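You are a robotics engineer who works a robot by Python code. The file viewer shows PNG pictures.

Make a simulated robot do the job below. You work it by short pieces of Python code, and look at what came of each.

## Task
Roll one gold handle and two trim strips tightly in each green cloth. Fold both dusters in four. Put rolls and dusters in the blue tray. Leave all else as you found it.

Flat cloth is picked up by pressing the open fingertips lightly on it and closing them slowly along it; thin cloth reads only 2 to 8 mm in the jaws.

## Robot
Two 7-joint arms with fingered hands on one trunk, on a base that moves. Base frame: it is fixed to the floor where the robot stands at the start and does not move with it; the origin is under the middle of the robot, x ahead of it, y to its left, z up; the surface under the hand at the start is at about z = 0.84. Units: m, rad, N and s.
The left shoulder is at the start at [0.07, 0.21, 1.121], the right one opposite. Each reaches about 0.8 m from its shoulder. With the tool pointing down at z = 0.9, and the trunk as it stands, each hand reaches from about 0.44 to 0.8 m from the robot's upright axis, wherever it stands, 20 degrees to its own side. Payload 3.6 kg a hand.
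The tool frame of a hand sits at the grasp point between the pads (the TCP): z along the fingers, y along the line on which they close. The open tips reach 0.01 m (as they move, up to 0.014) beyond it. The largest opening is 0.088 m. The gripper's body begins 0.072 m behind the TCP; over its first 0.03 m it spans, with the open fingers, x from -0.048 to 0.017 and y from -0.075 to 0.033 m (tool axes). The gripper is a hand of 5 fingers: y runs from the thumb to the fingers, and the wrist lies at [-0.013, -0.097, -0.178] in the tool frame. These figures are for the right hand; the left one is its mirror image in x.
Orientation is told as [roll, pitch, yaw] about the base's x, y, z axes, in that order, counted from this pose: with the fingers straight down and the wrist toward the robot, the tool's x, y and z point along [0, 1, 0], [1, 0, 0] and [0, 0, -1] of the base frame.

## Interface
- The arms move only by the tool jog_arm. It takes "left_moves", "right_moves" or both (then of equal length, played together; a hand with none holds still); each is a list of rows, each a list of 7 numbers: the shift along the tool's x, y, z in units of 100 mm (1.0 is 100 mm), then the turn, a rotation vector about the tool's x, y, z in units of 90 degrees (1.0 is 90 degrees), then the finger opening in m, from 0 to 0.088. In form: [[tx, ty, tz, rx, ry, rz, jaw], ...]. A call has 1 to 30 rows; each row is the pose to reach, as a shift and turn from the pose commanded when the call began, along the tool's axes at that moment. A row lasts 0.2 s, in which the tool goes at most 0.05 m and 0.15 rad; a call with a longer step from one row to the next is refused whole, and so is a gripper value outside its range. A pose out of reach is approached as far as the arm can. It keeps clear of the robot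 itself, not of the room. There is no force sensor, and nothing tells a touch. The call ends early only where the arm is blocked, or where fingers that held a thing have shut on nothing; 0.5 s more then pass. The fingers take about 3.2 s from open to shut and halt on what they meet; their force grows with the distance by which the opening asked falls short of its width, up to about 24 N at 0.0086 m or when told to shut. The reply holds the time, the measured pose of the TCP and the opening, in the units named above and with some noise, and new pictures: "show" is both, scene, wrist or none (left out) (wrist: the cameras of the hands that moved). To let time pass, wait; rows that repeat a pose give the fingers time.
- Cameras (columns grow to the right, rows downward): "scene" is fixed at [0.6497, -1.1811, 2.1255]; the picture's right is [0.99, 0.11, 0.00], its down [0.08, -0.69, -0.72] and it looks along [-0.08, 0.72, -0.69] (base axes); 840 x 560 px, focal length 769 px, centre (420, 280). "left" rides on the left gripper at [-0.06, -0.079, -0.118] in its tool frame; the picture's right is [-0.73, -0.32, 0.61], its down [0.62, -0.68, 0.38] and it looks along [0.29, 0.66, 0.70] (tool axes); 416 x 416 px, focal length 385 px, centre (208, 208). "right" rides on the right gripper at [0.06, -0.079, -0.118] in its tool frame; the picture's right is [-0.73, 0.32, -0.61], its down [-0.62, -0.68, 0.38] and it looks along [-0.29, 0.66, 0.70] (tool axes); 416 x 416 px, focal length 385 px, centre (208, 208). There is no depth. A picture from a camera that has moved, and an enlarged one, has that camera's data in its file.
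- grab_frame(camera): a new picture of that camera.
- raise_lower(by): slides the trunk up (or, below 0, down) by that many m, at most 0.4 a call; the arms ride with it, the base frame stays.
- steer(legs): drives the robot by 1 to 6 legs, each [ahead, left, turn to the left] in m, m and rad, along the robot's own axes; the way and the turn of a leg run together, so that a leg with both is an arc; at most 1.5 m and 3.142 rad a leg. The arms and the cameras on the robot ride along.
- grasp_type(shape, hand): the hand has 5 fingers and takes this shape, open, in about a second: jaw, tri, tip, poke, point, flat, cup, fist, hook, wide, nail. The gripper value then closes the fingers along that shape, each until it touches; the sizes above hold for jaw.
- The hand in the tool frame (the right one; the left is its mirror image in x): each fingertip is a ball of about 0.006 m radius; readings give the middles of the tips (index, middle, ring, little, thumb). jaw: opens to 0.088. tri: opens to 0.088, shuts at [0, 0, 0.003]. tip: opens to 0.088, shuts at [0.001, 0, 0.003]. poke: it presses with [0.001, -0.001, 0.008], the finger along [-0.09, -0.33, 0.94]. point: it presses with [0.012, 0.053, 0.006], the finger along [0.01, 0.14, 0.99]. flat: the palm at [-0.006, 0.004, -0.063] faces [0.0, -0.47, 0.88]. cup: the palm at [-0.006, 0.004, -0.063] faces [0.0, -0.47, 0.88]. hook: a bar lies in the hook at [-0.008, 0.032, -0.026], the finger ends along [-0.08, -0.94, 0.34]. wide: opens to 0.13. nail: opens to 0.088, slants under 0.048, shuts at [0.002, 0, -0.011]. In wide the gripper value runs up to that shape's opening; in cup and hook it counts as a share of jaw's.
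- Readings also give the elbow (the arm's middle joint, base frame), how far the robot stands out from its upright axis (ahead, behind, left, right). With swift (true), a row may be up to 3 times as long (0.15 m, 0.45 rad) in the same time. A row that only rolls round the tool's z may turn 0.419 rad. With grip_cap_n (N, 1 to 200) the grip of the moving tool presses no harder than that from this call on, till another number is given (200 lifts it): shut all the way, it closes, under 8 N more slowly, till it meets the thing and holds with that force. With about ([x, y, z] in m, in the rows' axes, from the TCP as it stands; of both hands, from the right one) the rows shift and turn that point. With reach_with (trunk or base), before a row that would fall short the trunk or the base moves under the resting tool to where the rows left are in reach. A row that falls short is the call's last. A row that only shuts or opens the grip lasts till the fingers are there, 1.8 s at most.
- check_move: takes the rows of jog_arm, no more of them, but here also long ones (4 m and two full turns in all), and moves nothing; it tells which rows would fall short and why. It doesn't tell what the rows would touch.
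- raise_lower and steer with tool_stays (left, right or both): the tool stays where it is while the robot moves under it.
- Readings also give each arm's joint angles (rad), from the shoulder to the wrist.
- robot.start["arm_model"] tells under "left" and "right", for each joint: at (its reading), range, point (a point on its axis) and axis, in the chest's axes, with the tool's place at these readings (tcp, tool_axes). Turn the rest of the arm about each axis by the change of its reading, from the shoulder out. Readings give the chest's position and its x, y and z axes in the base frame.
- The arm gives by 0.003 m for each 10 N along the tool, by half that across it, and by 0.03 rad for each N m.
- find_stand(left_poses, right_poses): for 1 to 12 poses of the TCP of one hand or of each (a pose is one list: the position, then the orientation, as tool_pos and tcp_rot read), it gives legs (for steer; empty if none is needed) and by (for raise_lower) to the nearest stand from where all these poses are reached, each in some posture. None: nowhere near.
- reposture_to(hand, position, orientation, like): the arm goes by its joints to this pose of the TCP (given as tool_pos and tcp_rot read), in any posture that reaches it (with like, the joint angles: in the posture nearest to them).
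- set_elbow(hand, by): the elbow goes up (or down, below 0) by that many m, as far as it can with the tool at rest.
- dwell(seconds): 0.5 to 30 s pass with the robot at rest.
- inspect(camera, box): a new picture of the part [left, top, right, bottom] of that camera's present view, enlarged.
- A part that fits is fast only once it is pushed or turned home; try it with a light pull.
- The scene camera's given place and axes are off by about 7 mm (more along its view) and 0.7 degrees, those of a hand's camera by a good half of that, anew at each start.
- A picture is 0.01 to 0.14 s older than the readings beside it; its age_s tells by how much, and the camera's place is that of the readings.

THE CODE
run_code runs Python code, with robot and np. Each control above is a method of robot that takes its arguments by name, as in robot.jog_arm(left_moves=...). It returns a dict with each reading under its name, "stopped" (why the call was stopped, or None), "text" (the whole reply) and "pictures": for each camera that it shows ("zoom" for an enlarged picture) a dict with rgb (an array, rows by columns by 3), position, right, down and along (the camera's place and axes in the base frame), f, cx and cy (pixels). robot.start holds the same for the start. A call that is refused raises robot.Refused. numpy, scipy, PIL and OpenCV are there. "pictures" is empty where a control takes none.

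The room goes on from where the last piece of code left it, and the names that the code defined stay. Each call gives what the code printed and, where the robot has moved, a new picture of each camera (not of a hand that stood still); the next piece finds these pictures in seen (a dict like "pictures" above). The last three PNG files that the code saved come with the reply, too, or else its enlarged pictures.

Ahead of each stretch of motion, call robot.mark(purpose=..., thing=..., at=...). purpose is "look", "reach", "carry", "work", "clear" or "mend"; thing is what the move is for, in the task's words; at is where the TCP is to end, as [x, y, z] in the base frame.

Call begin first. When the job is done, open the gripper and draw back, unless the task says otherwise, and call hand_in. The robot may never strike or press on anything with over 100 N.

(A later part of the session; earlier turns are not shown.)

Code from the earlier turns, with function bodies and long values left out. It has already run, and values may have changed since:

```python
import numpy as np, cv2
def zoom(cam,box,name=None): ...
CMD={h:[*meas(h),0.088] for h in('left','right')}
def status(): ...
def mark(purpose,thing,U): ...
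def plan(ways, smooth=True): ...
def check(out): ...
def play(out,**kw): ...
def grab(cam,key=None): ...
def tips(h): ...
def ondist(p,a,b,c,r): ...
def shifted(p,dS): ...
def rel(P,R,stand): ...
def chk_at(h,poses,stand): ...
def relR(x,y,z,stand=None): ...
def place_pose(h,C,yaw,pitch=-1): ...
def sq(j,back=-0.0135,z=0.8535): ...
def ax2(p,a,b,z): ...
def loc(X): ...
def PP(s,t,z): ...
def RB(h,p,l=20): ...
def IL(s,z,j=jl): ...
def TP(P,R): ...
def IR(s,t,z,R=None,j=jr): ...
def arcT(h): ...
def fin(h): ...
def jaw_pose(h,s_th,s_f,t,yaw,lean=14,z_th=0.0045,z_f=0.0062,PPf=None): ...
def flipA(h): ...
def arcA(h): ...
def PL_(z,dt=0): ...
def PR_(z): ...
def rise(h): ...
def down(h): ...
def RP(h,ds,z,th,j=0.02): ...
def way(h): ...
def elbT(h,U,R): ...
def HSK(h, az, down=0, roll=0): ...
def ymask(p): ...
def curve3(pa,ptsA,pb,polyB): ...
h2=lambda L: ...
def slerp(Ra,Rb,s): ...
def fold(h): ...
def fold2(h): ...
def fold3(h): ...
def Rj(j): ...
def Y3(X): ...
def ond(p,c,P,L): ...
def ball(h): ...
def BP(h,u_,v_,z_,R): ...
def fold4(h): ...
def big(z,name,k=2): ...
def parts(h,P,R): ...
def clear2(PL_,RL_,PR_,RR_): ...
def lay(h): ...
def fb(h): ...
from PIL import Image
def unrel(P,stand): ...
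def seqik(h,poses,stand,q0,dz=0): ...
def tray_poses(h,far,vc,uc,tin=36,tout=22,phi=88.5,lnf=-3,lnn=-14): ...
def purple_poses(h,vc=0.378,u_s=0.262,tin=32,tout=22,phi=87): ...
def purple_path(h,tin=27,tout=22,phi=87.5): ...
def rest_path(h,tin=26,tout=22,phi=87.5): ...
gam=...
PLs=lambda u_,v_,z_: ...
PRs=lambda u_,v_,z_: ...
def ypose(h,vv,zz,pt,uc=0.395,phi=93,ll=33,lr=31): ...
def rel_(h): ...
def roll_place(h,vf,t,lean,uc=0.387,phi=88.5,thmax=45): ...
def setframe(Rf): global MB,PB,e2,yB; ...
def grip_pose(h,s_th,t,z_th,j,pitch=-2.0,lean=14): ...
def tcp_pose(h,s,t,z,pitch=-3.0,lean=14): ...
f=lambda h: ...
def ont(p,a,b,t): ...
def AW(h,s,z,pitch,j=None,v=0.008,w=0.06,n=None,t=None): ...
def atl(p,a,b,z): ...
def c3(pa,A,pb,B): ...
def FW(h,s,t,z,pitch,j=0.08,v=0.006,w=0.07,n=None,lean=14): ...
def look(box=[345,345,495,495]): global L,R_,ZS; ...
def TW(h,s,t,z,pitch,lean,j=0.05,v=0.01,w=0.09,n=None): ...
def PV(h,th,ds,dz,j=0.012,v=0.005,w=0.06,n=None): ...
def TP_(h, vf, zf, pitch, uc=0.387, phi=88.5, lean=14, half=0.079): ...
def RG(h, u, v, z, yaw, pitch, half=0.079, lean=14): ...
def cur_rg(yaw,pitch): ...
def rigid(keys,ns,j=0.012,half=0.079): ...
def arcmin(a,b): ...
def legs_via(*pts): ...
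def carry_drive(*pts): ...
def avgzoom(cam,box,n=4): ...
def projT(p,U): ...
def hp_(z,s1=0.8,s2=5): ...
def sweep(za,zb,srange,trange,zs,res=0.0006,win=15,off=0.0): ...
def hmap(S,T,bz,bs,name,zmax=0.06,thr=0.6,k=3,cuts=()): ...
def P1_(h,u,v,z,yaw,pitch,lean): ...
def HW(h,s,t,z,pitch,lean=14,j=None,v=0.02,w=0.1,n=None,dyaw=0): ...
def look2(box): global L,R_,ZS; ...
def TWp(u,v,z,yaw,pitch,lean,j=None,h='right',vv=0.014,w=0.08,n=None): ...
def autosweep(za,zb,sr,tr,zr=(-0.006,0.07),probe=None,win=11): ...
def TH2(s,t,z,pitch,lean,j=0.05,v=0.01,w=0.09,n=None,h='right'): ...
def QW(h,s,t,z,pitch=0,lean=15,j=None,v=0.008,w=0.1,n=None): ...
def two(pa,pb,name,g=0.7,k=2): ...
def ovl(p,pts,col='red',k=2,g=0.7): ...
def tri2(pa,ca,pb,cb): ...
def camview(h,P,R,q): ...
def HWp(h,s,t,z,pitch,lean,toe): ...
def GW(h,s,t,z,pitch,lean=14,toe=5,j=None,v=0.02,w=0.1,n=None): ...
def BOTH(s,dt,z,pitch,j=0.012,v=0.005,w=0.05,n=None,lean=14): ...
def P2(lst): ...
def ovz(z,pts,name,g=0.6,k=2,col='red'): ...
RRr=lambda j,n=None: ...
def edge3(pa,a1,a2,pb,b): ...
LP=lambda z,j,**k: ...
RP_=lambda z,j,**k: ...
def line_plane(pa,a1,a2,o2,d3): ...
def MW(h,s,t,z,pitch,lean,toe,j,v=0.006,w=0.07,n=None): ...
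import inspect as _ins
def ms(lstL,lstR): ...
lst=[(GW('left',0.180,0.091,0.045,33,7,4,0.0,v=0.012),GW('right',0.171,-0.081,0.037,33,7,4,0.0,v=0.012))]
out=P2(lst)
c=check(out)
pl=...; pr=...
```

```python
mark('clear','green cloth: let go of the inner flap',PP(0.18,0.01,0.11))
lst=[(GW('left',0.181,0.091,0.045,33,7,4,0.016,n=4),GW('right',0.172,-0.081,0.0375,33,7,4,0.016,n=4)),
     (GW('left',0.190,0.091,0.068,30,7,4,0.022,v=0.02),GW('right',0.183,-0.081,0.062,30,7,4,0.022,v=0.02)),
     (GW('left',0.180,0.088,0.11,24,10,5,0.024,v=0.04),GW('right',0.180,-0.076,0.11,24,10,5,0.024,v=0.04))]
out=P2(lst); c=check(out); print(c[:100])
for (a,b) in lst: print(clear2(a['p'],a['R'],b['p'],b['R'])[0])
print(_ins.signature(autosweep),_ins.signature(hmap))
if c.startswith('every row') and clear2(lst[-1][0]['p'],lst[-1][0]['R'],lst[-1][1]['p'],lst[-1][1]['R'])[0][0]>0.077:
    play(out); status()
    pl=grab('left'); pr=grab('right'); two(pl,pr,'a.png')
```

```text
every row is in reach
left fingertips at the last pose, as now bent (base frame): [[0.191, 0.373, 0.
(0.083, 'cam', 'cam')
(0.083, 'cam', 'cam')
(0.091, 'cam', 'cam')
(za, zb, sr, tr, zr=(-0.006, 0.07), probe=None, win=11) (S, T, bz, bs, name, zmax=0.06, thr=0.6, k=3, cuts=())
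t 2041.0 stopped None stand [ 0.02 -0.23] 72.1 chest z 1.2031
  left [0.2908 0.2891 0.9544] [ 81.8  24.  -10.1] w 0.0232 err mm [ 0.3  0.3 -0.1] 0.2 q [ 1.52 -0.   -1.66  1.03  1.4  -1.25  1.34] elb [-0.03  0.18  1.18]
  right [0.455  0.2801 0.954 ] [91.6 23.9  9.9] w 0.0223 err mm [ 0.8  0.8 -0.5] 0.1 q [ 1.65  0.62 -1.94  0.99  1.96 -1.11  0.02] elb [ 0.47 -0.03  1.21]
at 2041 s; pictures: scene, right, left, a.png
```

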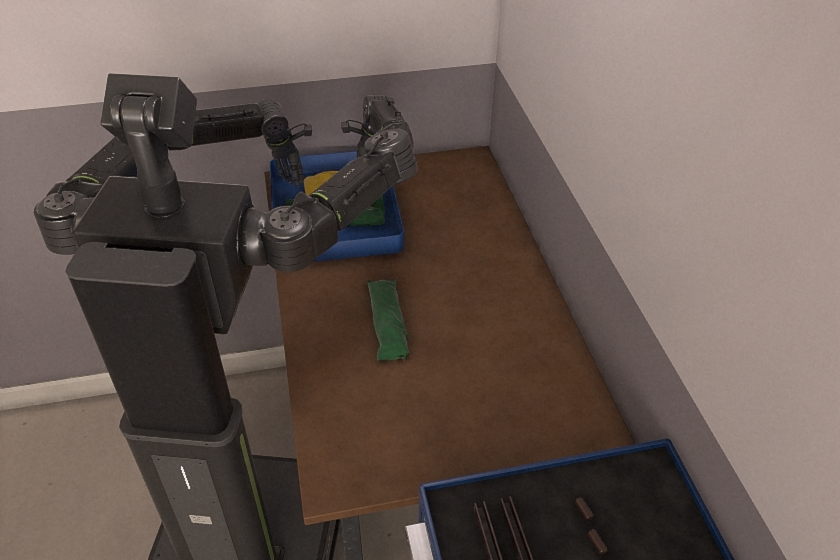

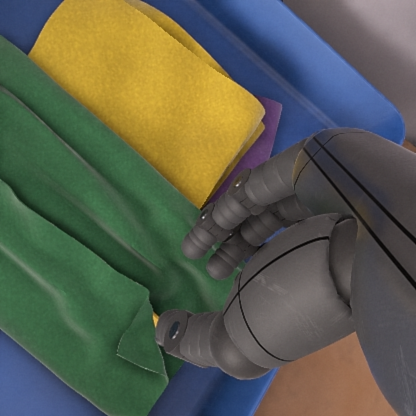

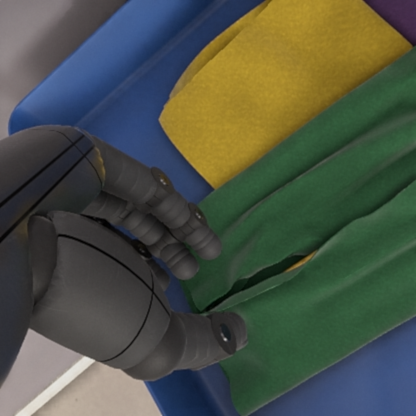

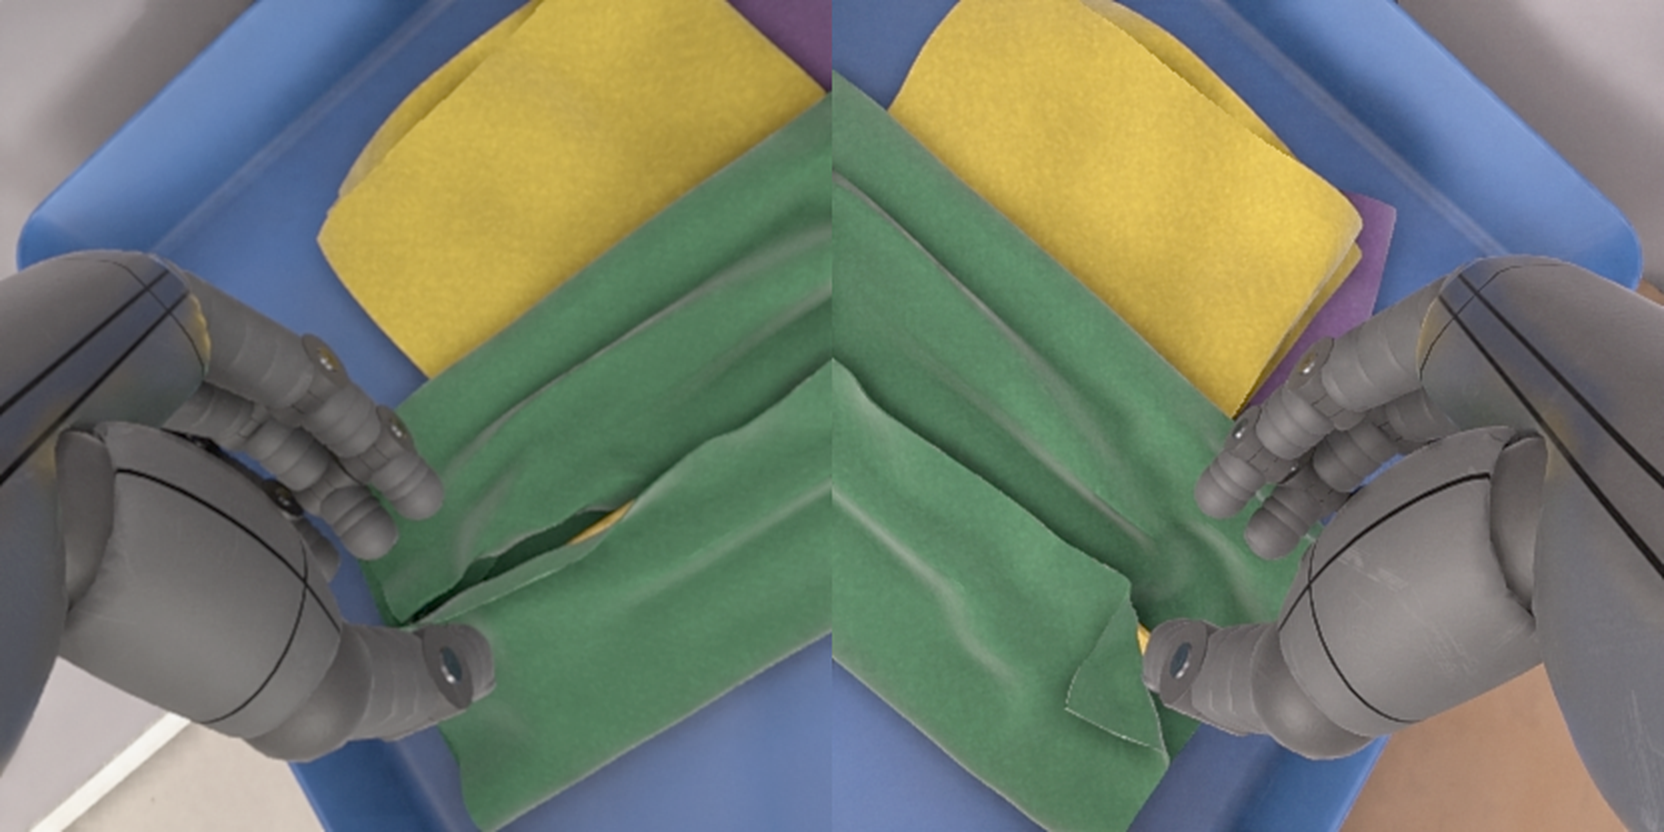

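```python
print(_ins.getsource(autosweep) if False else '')
za=avgzoom('left',[166,90,416,340]) if False else None
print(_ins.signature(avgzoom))
import dis
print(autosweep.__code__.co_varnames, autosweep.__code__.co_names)
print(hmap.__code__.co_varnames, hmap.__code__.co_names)
```

```text
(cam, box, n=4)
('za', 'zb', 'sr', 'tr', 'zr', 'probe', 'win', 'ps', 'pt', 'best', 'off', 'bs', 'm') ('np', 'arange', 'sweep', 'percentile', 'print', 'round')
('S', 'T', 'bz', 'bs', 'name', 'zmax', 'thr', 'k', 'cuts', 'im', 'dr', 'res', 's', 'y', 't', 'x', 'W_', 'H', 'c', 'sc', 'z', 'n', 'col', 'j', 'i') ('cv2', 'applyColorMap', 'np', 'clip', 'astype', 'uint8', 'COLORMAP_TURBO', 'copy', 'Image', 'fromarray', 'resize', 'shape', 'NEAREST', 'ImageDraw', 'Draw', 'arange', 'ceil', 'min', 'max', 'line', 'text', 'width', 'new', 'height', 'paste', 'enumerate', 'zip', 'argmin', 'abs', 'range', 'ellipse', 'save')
at 2041 s; pictures: none, as the robot has not moved
```

```python
za=avgzoom('left',[146,40,416,310],4); zb=avgzoom('right',[0,60,270,330],4)
r=autosweep(za,zb,(0.11,0.27),(-0.08,0.09),zr=(-0.004,0.05))
print(len(r),[np.shape(x) for x in r])
```

```text
match [ 0.6248 -0.0018]
4 [(267, 284), (267, 284), (267, 284), (267, 284)]
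at 2041 s; pictures: 2861_zoom.png, 2862_zoom.png, 2863_zoom.png
```

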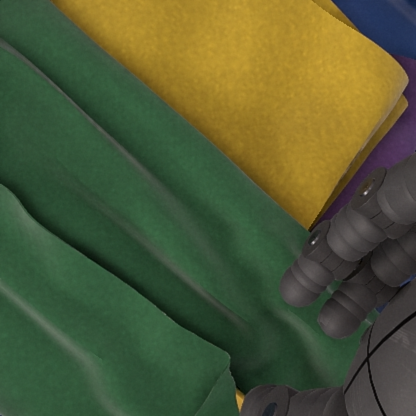

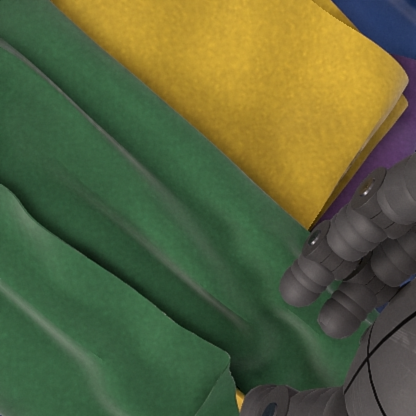

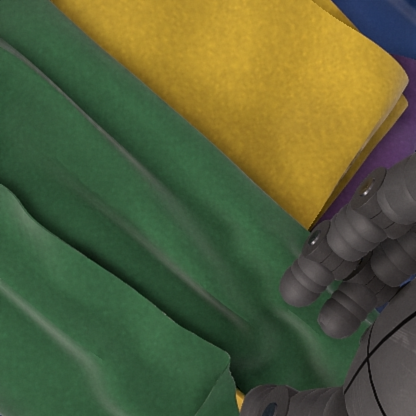

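```python
S,T,bz,bs=r
hmap(S,T,bz,bs,'a.png',zmax=0.05,thr=0.5,k=3,cuts=(0.05,0.02,-0.01,-0.04))
```

```text
at 2041 s; pictures: a.png
```

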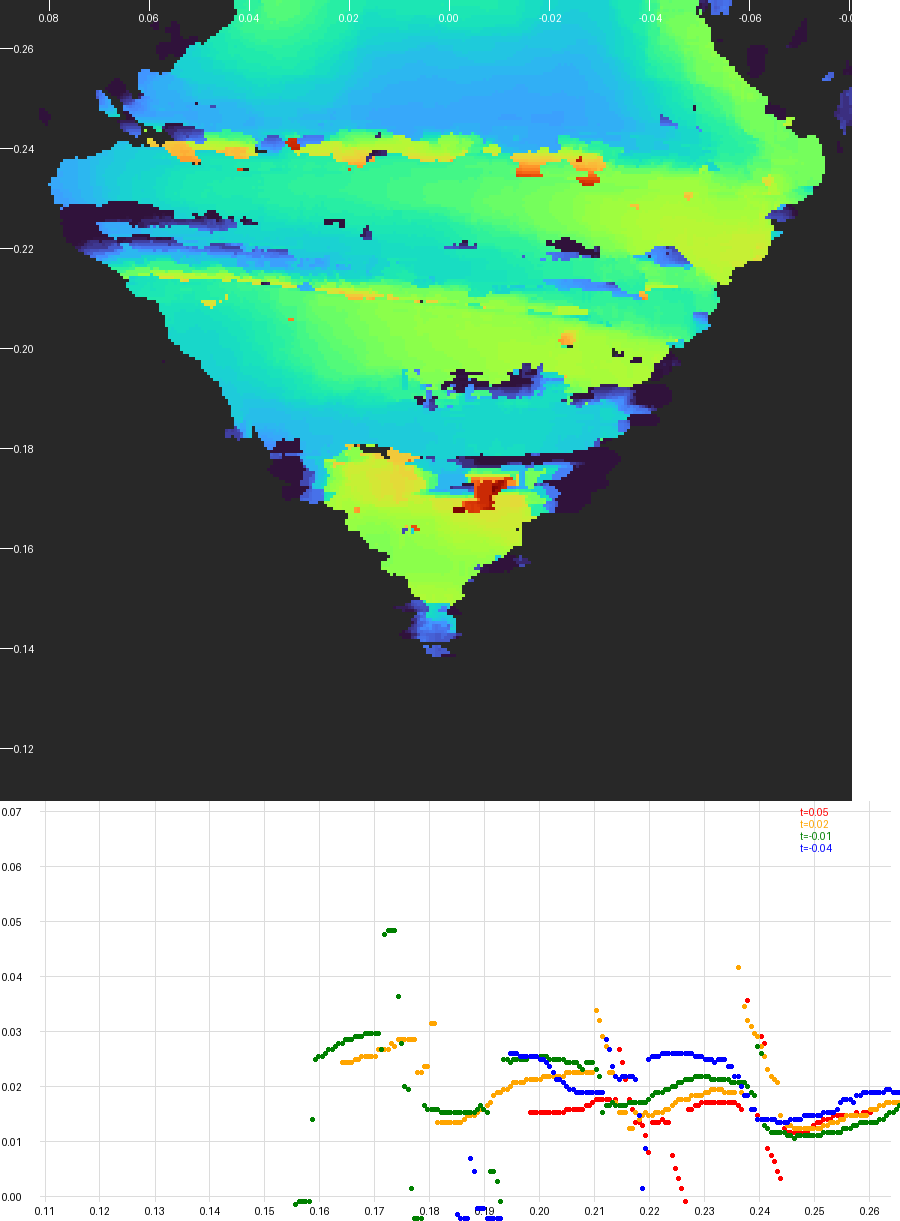

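```python
zl1=avgzoom('left',[150,160,350,360],3); zr1=avgzoom('right',[66,160,266,360],3)
mark('reach','outer edge of the green cloth',PP(0.2,0.005,0.06))
lst=[(GW('left',0.197,0.091,0.062,8,6,6,0.024,v=0.035),GW('right',0.190,-0.080,0.062,8,6,6,0.024,v=0.035))]
out=P2(lst); c=check(out); print(c[:100])
for (a,b) in lst: print(clear2(a['p'],a['R'],b['p'],b['R'])[0])
if c.startswith('every row') and clear2(lst[-1][0]['p'],lst[-1][0]['R'],lst[-1][1]['p'],lst[-1][1]['R'])[0][0]>0.077:
    play(out); status()
    pl=grab('left'); pr=grab('right'); two(pl,pr,'a.png')
```

```text
every row is in reach
left fingertips at the last pose, as now bent (base frame): [[0.179, 0.4, 0.90
(0.09, 'cam', 'cam')
t 2042.2 stopped None stand [ 0.02 -0.23] 72.1 chest z 1.2033
  left [0.2895 0.3058 0.9068] [80.5  8.  -6.3] w 0.0236 err mm [ 1.  -0.1  0.3] 0.3 q [ 1.49 -0.01 -1.83  1.14  1.08 -1.12  1.54] elb [-0.03  0.18  1.17]
  right [0.4601 0.2893 0.9067] [92.6  8.1  5.7] w 0.0223 err mm [1.3 0.2 0.2] 0.3 q [ 1.6   0.75 -2.    1.23  1.79 -0.69  0.09] elb [ 0.5  -0.06  1.2 ]
at 2042 s; pictures: scene, right, left, a.png
```

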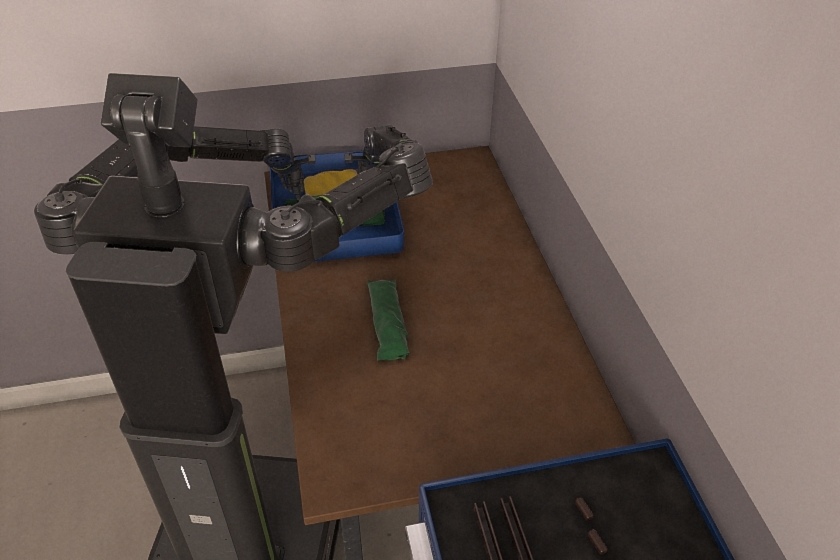

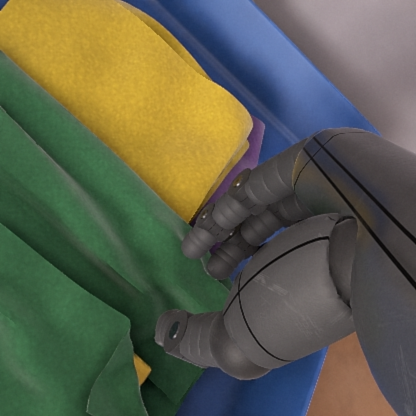

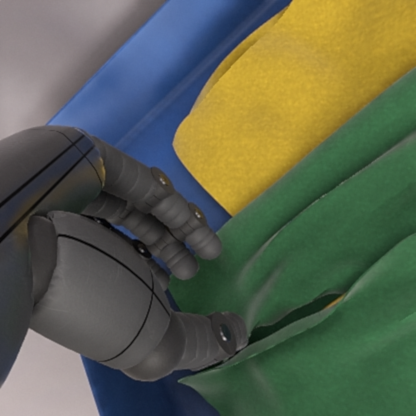

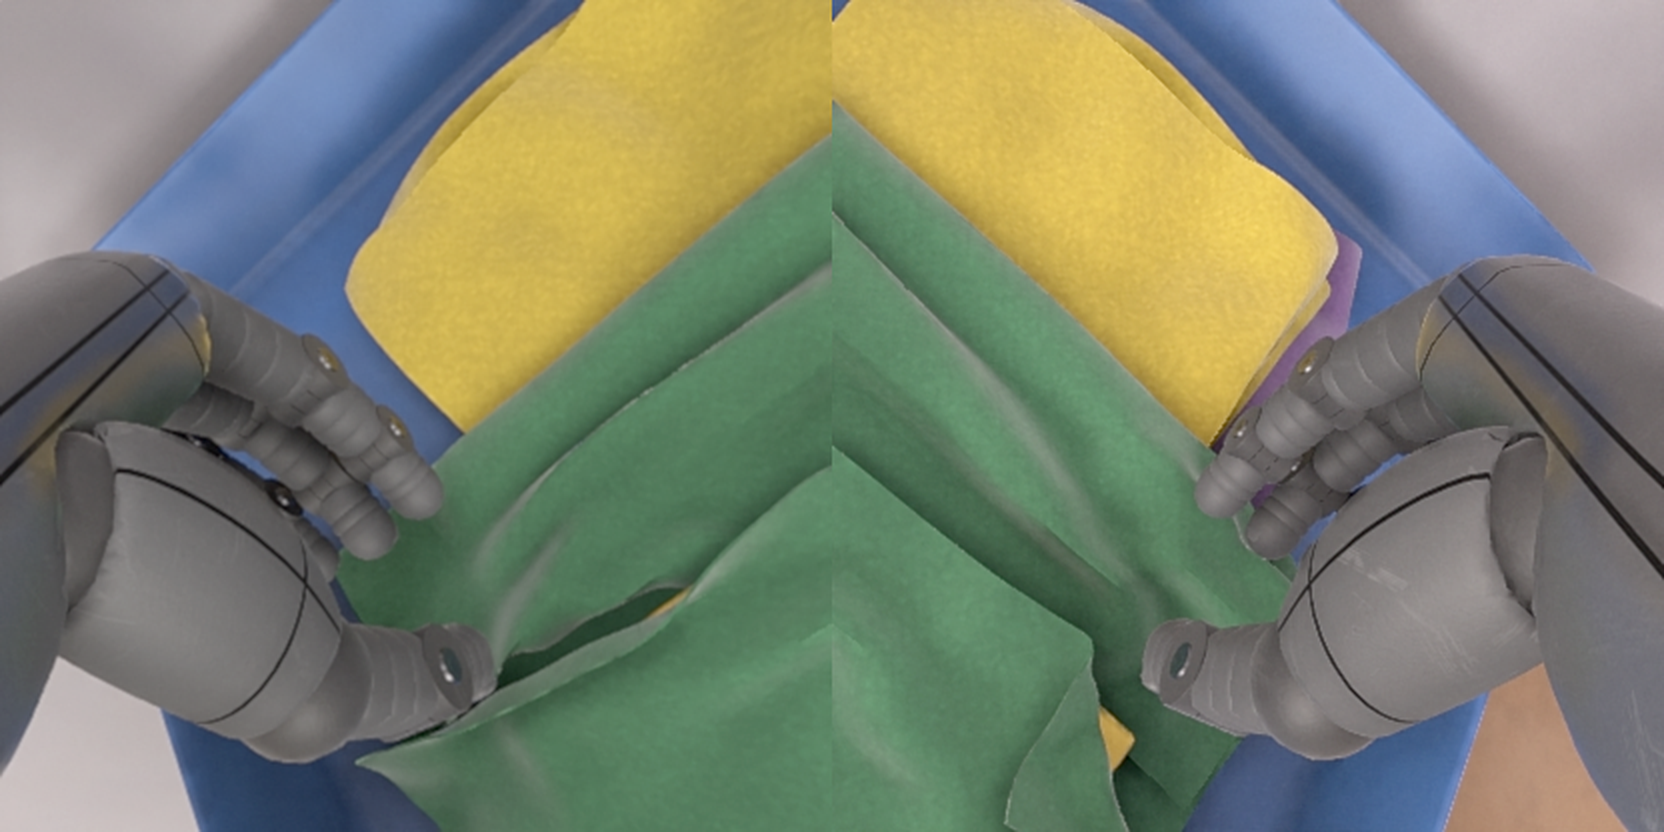

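```python
zl2=avgzoom('left',[170,190,380,400],3); zr2=avgzoom('right',[30,200,240,410],3)
rl=autosweep(zl1,zl2,(0.15,0.25),(0.02,0.14),zr=(-0.004,0.05))
hmap(*rl,'a.png',zmax=0.05,thr=0.5,k=3,cuts=(0.10,0.085,0.07,0.05))
rr=autosweep(zr1,zr2,(0.14,0.25),(-0.12,-0.02),zr=(-0.004,0.05))
hmap(*rr,'b.png',zmax=0.05,thr=0.5,k=3,cuts=(-0.045,-0.06,-0.075,-0.09))
Image.fromarray(np.hstack([gam(zl2['rgb']),gam(zr2['rgb'])])).resize((1664,832)).save('c.png') if True else None
```

```text
match [ 0.6084 -0.0006]
match [0.5883 0.0018]
Traceback (most recent call last):
  File "code730", line 6, in <module>
    Image.fromarray(np.hstack([gam(zl2['rgb']),gam(zr2['rgb'])])).resize((1664,832)).save('c.png') if True else None
                               ~~~^^^^^^^^^^^^
TypeError: gam() missing 1 required positional argument: 'name'
at 2042 s; pictures: a.png, b.png
```

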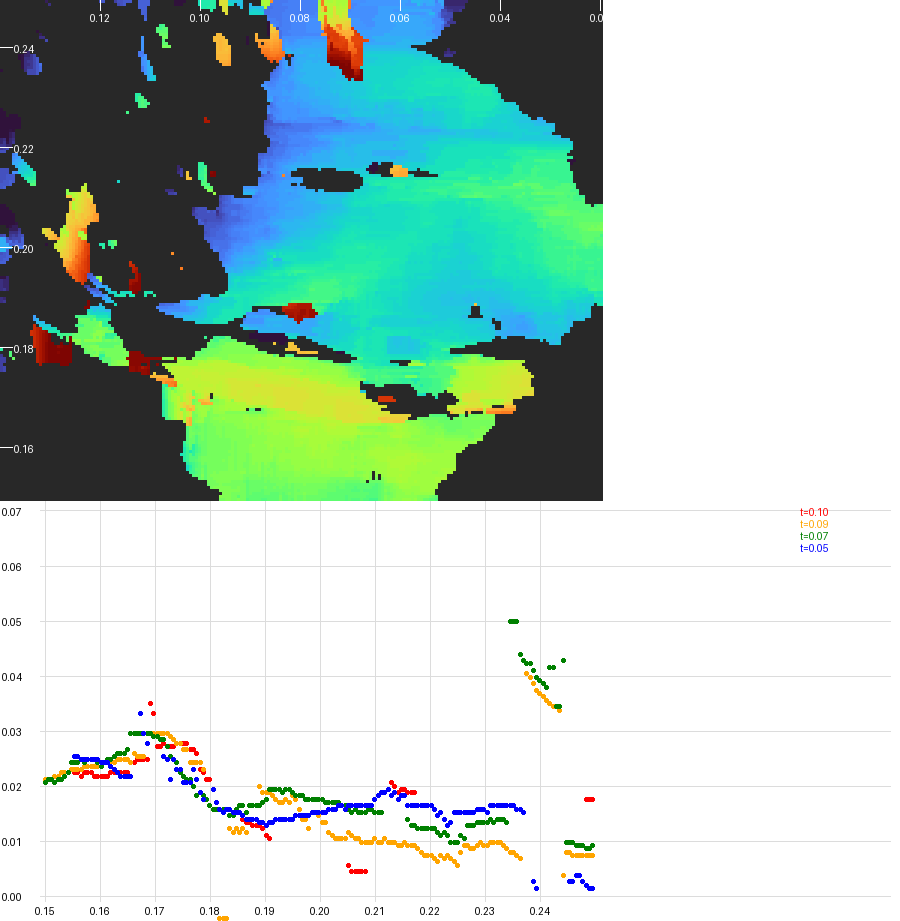

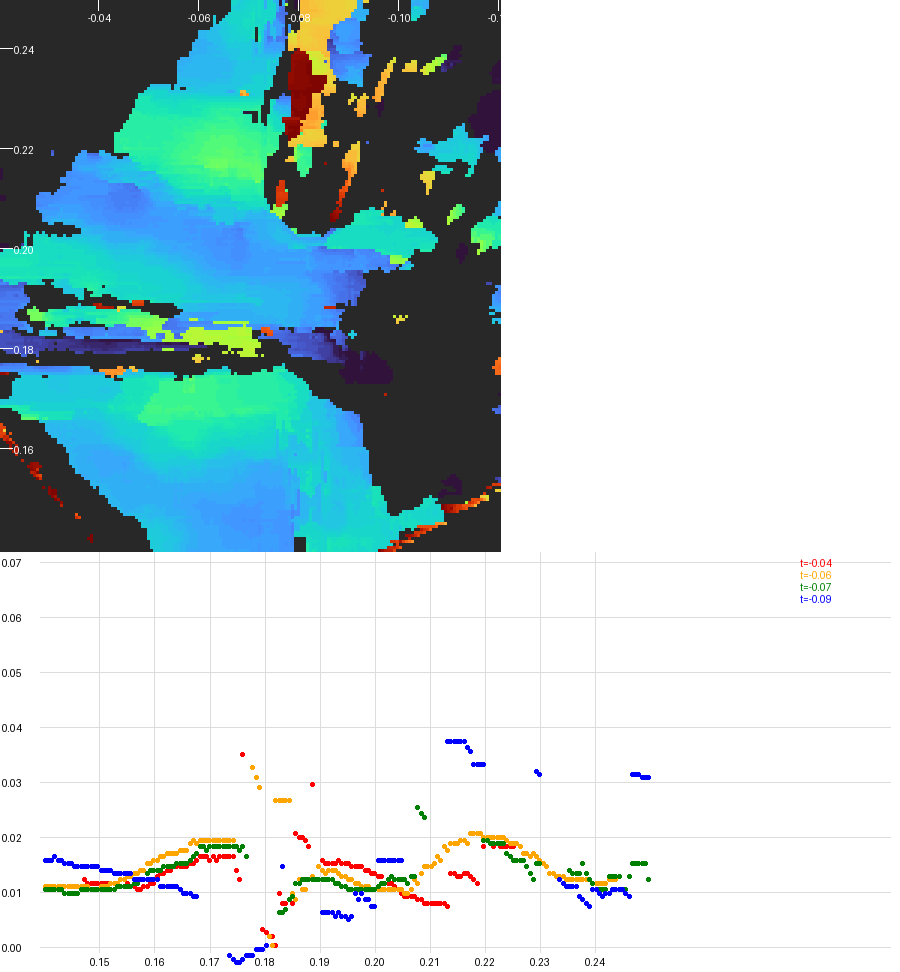

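```python
mark('reach','outer edge of the green cloth',PP(0.1935,-0.07,0.0225))
out=plan({'right':[GW('right',0.1945,-0.071,0.040,3,5,5,0.016,v=0.02),GW('right',0.1935,-0.070,0.0225,2,5,5,0.016,v=0.008)]})
c=check(out); print(c[:100])
P,R=HWp('right',0.1935,-0.070,0.0225,2,5,5); print(clear2(CMD['left'][0],CMD['left'][1],P,R)[0])
P,R=HWp('right',0.1945,-0.071,0.05,3,5,5); print(clear2(CMD['left'][0],CMD['left'][1],P,R)[0])
if c.startswith('every row'):
    play(out); status(); print(np.round([loc(x) for x in tips('right')],4))
    pl=grab('left'); pr=grab('right'); two(pl,pr,'a.png')
```

```text
every row is in reach
right fingertips at the last pose, as now bent (base frame): [[0.323, 0.436, 0
(0.092, 'cam', 'cam')
(0.082, 'cam', 'cam')
t 2043.6 stopped None stand [ 0.02 -0.23] 72.1 chest z 1.2033
  left [0.2894 0.3058 0.9067] [80.5  8.  -6.3] w 0.0236 err mm [ 0.9 -0.1  0.2] 0.3 q [ 1.49 -0.01 -1.83  1.14  1.08 -1.12  1.54] elb [-0.03  0.18  1.17]
  right [0.4504 0.2934 0.8668] [91.7  2.   4.8] w 0.0167 err mm [ 1.3  0.2 -0.2] 0.2 q [ 1.53  0.75 -2.04  1.28  1.64 -0.47  0.23] elb [ 0.5  -0.06  1.18]
[[ 0.2071 -0.0653  0.0189]
 [ 0.2082 -0.0792  0.0175]
 [ 0.2109 -0.0933  0.0195]
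 [ 0.2137 -0.1053  0.0284]
 [ 0.179  -0.0723  0.0207]]
at 2044 s; pictures: scene, right, a.png
```

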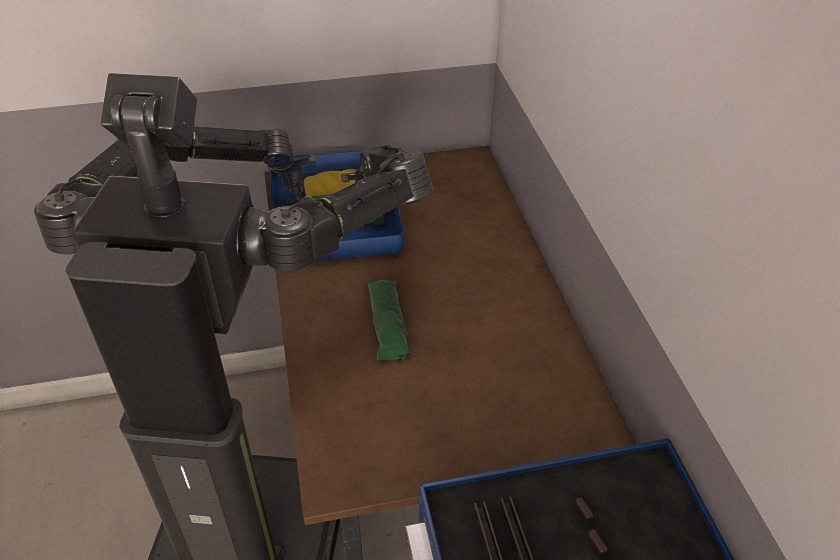

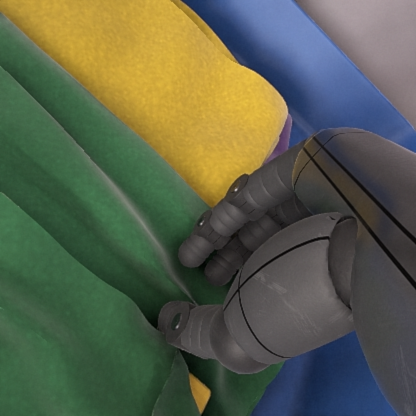

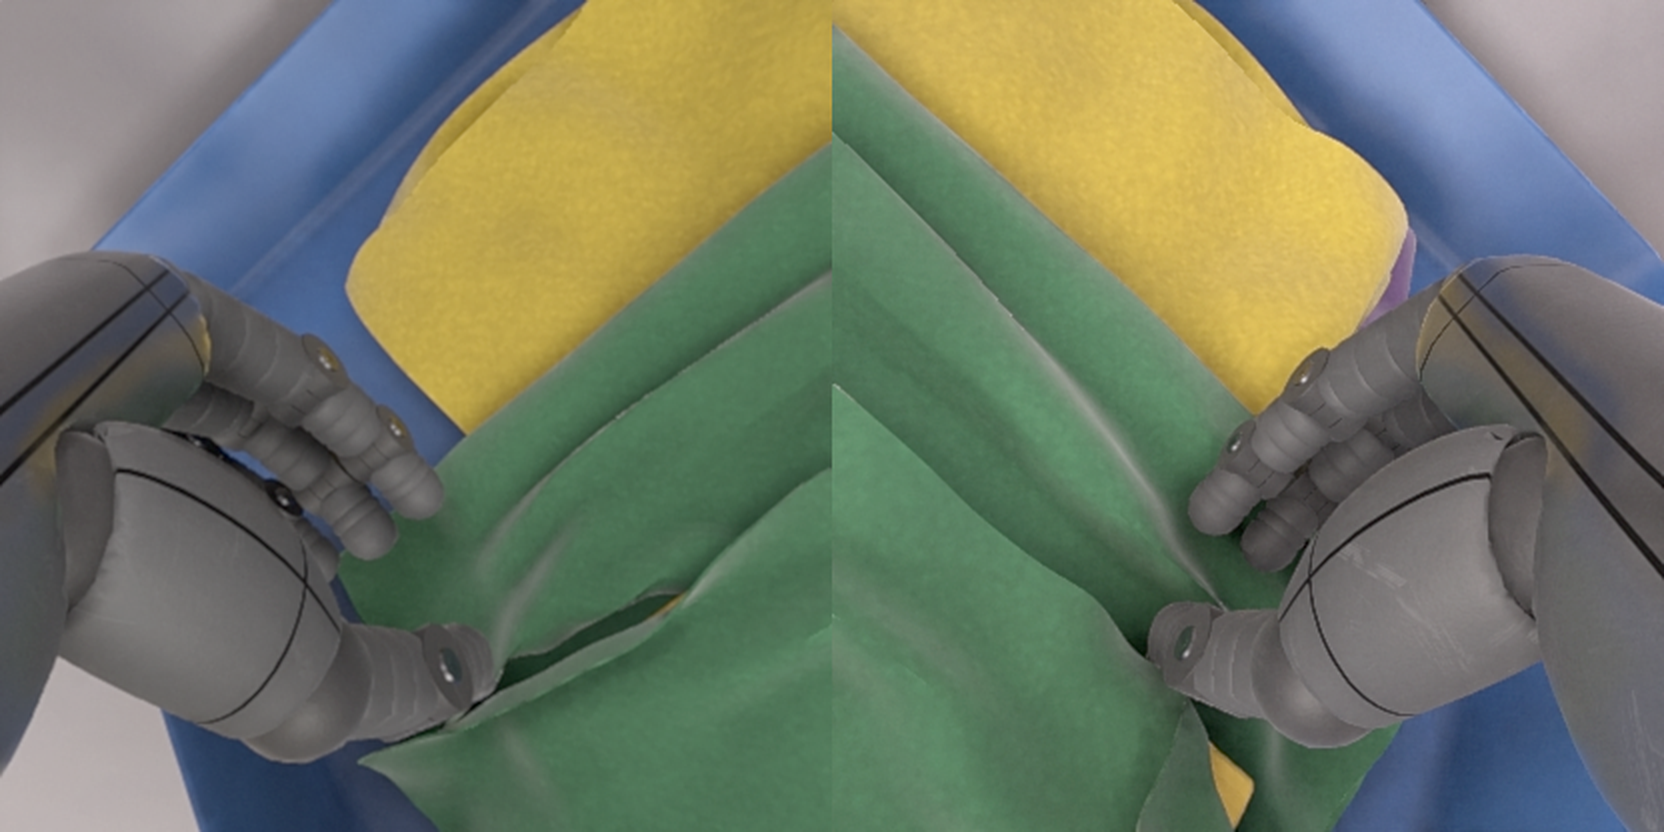

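```python
out=plan({'right':[GW('right',0.1945,-0.070,0.0205,-1,5,5,0.014,n=2),GW('right',0.1945,-0.070,0.0205,-1,5,5,0.0,n=7),GW('right',0.1945,-0.070,0.0205,-1,5,5,0.0,n=2)]})
c=check(out); print(c[:100])
play(out,grip_cap_n=14); status()
pr0=grab('right')
mark('work','green cloth: lift its outer edge',PP(0.197,-0.07,0.04))
out=plan({'right':[GW('right',0.198,-0.070,0.036,0,5,5,0.0,v=0.012)]})
play(out); status()
pl=grab('left'); pr=grab('right'); two(pl,pr,'a.png')
```

```text
every row is in reach
right fingertips at the last pose, as now bent (base frame): [[0.324, 0.433, 0
t 2046.4 stopped None stand [ 0.02 -0.23] 72.1 chest z 1.2033
  left [0.2893 0.3058 0.9067] [80.5  8.  -6.3] w 0.0236 err mm [ 0.8 -0.1  0.2] 0.3 q [ 1.49 -0.01 -1.83  1.14  1.08 -1.12  1.54] elb [-0.03  0.18  1.17]
  right [0.4505 0.2944 0.8648] [91.7 -1.   4.8] w 0.0034 err mm [ 1.4  0.2 -0.2] 0.2 q [ 1.52  0.77 -2.05  1.31  1.58 -0.4   0.27] elb [ 0.5  -0.07  1.18]
t 2047.3 stopped None stand [ 0.02 -0.23] 72.1 chest z 1.2033
  left [0.2893 0.3058 0.9067] [80.5  8.  -6.3] w 0.0236 err mm [ 0.8 -0.1  0.2] 0.3 q [ 1.49 -0.01 -1.83  1.14  1.08 -1.12  1.54] elb [-0.03  0.18  1.17]
  right [0.4501 0.2982 0.8807] [91.7  0.   4.7] w 0.0009 err mm [0.8 0.6 0.2] 0.3 q [ 1.55  0.77 -2.03  1.31  1.6  -0.46  0.26] elb [ 0.5  -0.06  1.18]
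at 2047 s; pictures: scene, right, a.png
```

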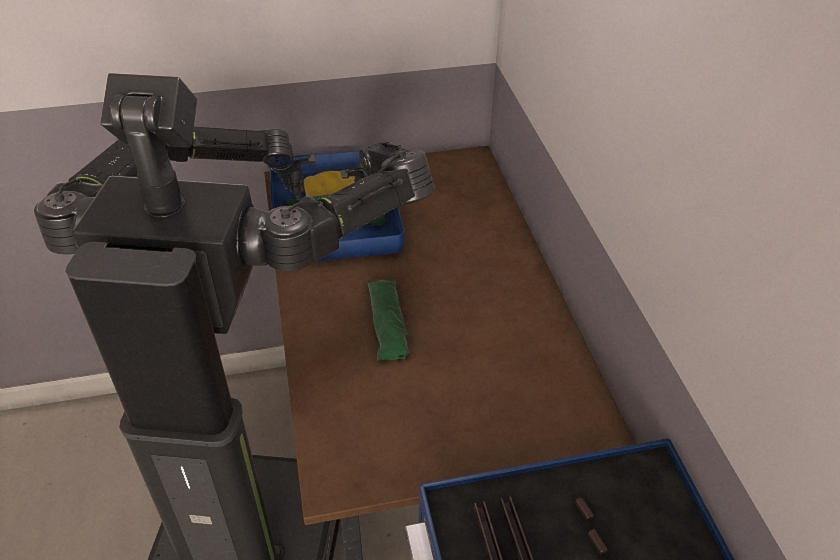

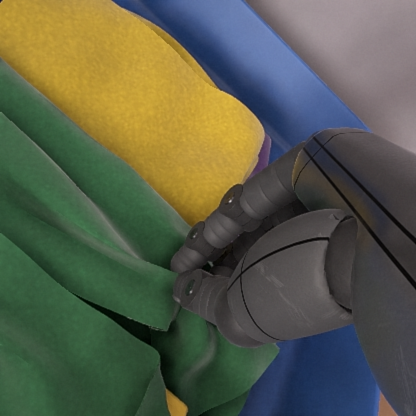

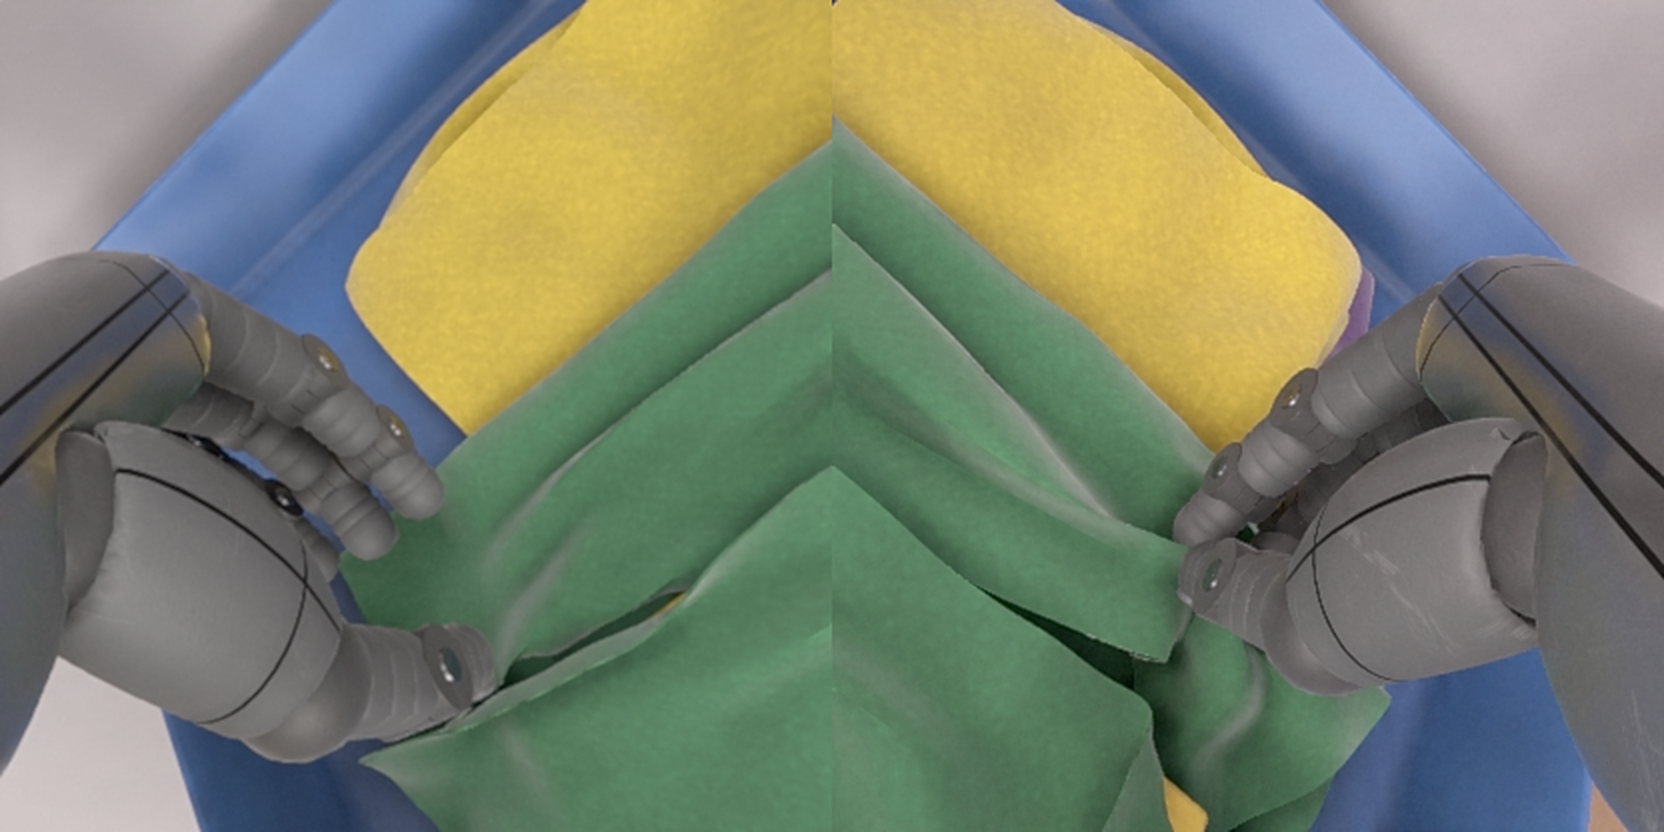

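```python
print(np.round(atl(pl,335,303,0.023),4),np.round(atl(pl,260,330,0.017),4),np.round(atl(pl,285,320,0.019),4),np.round(atl(pl,250,345,0.026),4))
mark('reach','outer edge of the green cloth',PP(0.207,0.089,0.0135))
out=plan({'left':[GW('left',0.2085,0.089,0.035,5,5,6,0.016,v=0.02),GW('left',0.2075,0.089,0.0135,3,4,6,0.016,v=0.008)]})
c=check(out); print(c[:100])
for z in (0.05,0.035,0.0135):
    P,R=HWp('left',0.208,0.089,z,4,5,6); print(clear2(P,R,CMD['right'][0],CMD['right'][1])[0])
```

```text
[0.1718 0.0589 0.023 ] [0.1842 0.094  0.017 ] [0.1802 0.0812 0.019 ] [0.179  0.0991 0.026 ]
every row is in reach
left fingertips at the last pose, as now bent (base frame): [[0.178, 0.411, 0.
(0.079, 'cam', 'cam')
(0.077, 'cam', 'cam')
(0.079, 'cam', 'cam')
at 2047 s; pictures: scene
```

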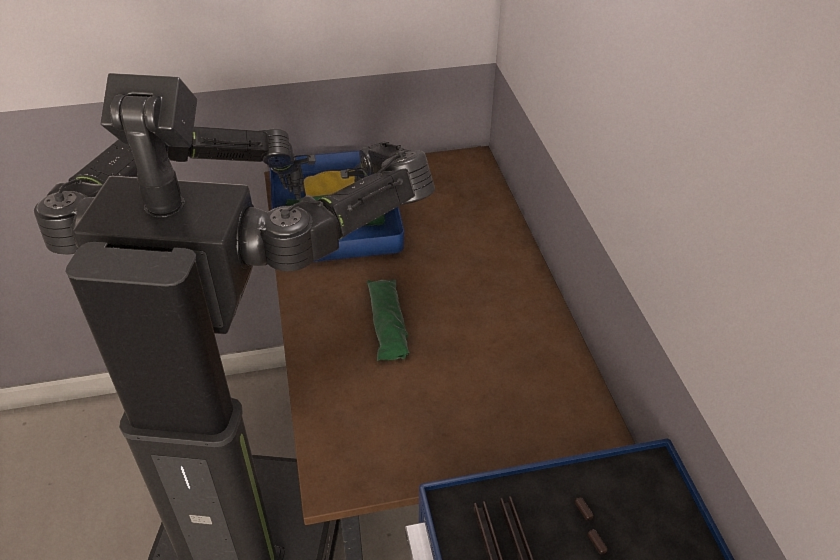

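```python
out=plan({'left':[GW('left',0.2045,0.090,0.035,4,5,9,0.016,v=0.02),GW('left',0.2035,0.090,0.0135,2,4,9,0.016,v=0.008)]})
c=check(out); print(c[:100])
cl=[clear2(*HWp('left',0.204,0.090,z,3,5,9),CMD['right'][0],CMD['right'][1])[0][0] for z in (0.05,0.035,0.0135)]; print(cl)
if c.startswith('every row') and min(cl)>0.077:
    play(out); status(); print(np.round([loc(x) for x in tips('left')],4))
    pl=grab('left'); pr=grab('right'); two(pl,pr,'a.png')
```

```text
every row is in reach
left fingertips at the last pose, as now bent (base frame): [[0.179, 0.407, 0.
[0.083, 0.081, 0.083]
t 2048.8 stopped None stand [ 0.02 -0.23] 72.1 chest z 1.2045
  left [0.2901 0.3124 0.8581] [77.7  1.9 -3.9] w 0.0143 err mm [0.3 0.  0.1] 0.2 q [ 1.35 -0.04 -1.81  1.08  0.83 -1.09  1.54] elb [-0.03  0.17  1.13]
  right [0.4502 0.2983 0.8807] [91.7  0.   4.6] w 0.0009 err mm [0.9 0.6 0.2] 0.4 q [ 1.55  0.77 -2.03  1.3   1.6  -0.46  0.26] elb [ 0.5  -0.06  1.19]
[[0.216  0.0819 0.0093]
 [0.2189 0.0963 0.0095]
 [0.2223 0.1097 0.0109]
 [0.2261 0.122  0.0211]
 [0.1902 0.0915 0.0117]]
at 2049 s; pictures: scene, left, a.png
```

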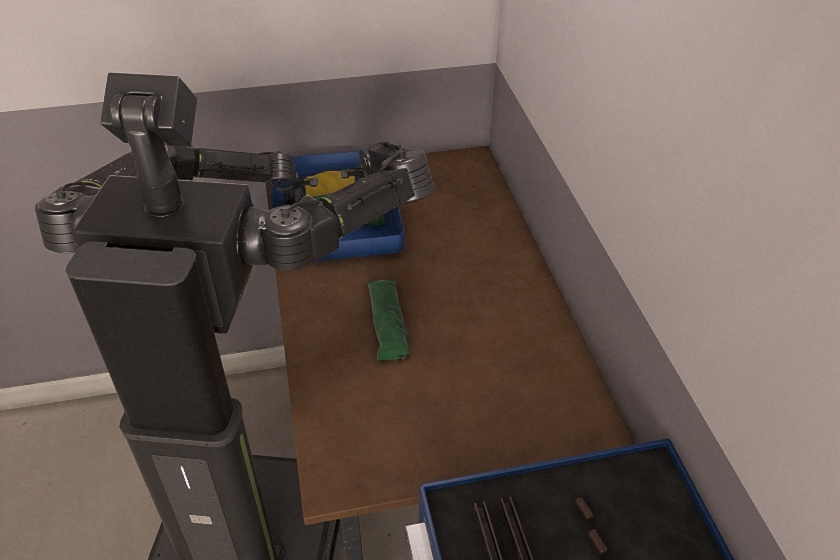

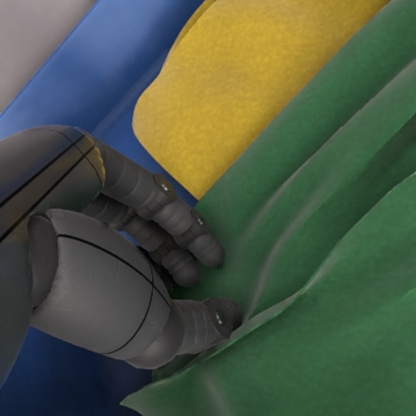

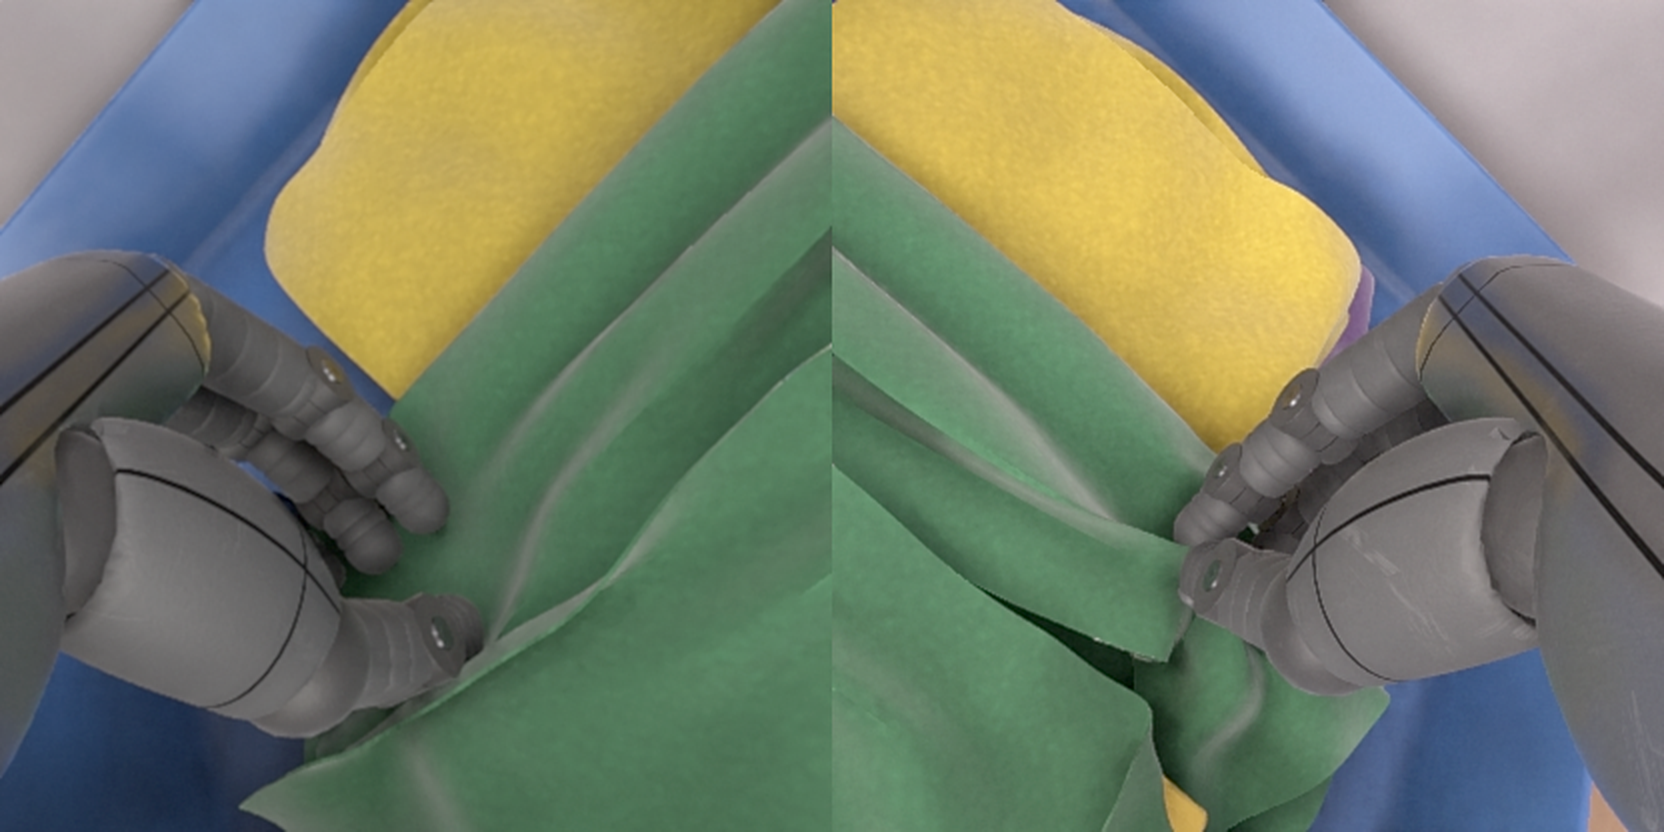

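```python
out=plan({'left':[GW('left',0.2035,0.090,0.0103,-2,3,9,0.017,n=3)]})
c=check(out); print(c[:100]); play(out); status(); print(np.round([loc(x) for x in tips('left')],4))
out=plan({'left':[GW('left',0.2035,0.090,0.0103,-2,3,9,0.0,n=8),GW('left',0.2035,0.090,0.0103,-2,3,9,0.0,n=2)]})
play(out,grip_cap_n=14); status()
pl=grab('left'); pr=grab('right'); two(pl,pr,'a.png')
```

```text
every row is in reach
left fingertips at the last pose, as now bent (base frame): [[0.18, 0.403, 0.8
t 2050.2 stopped None stand [ 0.02 -0.23] 72.1 chest z 1.2033
  left [0.2905 0.3122 0.8556] [77.6 -2.  -2.9] w 0.0155 err mm [ 0.6 -0.2  0.8] 0.1 q [ 1.3  -0.03 -1.75  1.12  0.68 -1.14  1.57] elb [-0.03  0.17  1.12]
  right [0.4502 0.2982 0.8807] [91.7  0.   4.6] w 0.0009 err mm [0.9 0.5 0.2] 0.4 q [ 1.55  0.77 -2.03  1.3   1.6  -0.46  0.26] elb [ 0.5  -0.06  1.18]
[[0.216  0.0816 0.0077]
 [0.219  0.0959 0.0081]
 [0.2223 0.1093 0.0099]
 [0.2254 0.1216 0.0204]
 [0.1897 0.0915 0.0075]]
t 2053.1 stopped None stand [ 0.02 -0.23] 72.1 chest z 1.2032
  left [0.2904 0.312  0.8553] [77.6 -2.  -2.9] w 0.0 err mm [ 0.5 -0.4  0.5] 0.1 q [ 1.3  -0.03 -1.76  1.12  0.68 -1.14  1.57] elb [-0.03  0.17  1.12]
  right [0.4501 0.2982 0.8806] [91.7  0.   4.6] w 0.0009 err mm [0.8 0.6 0.1] 0.4 q [ 1.55  0.77 -2.03  1.3   1.6  -0.46  0.26] elb [ 0.5  -0.06  1.18]
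at 2053 s; pictures: scene, left, a.png
```

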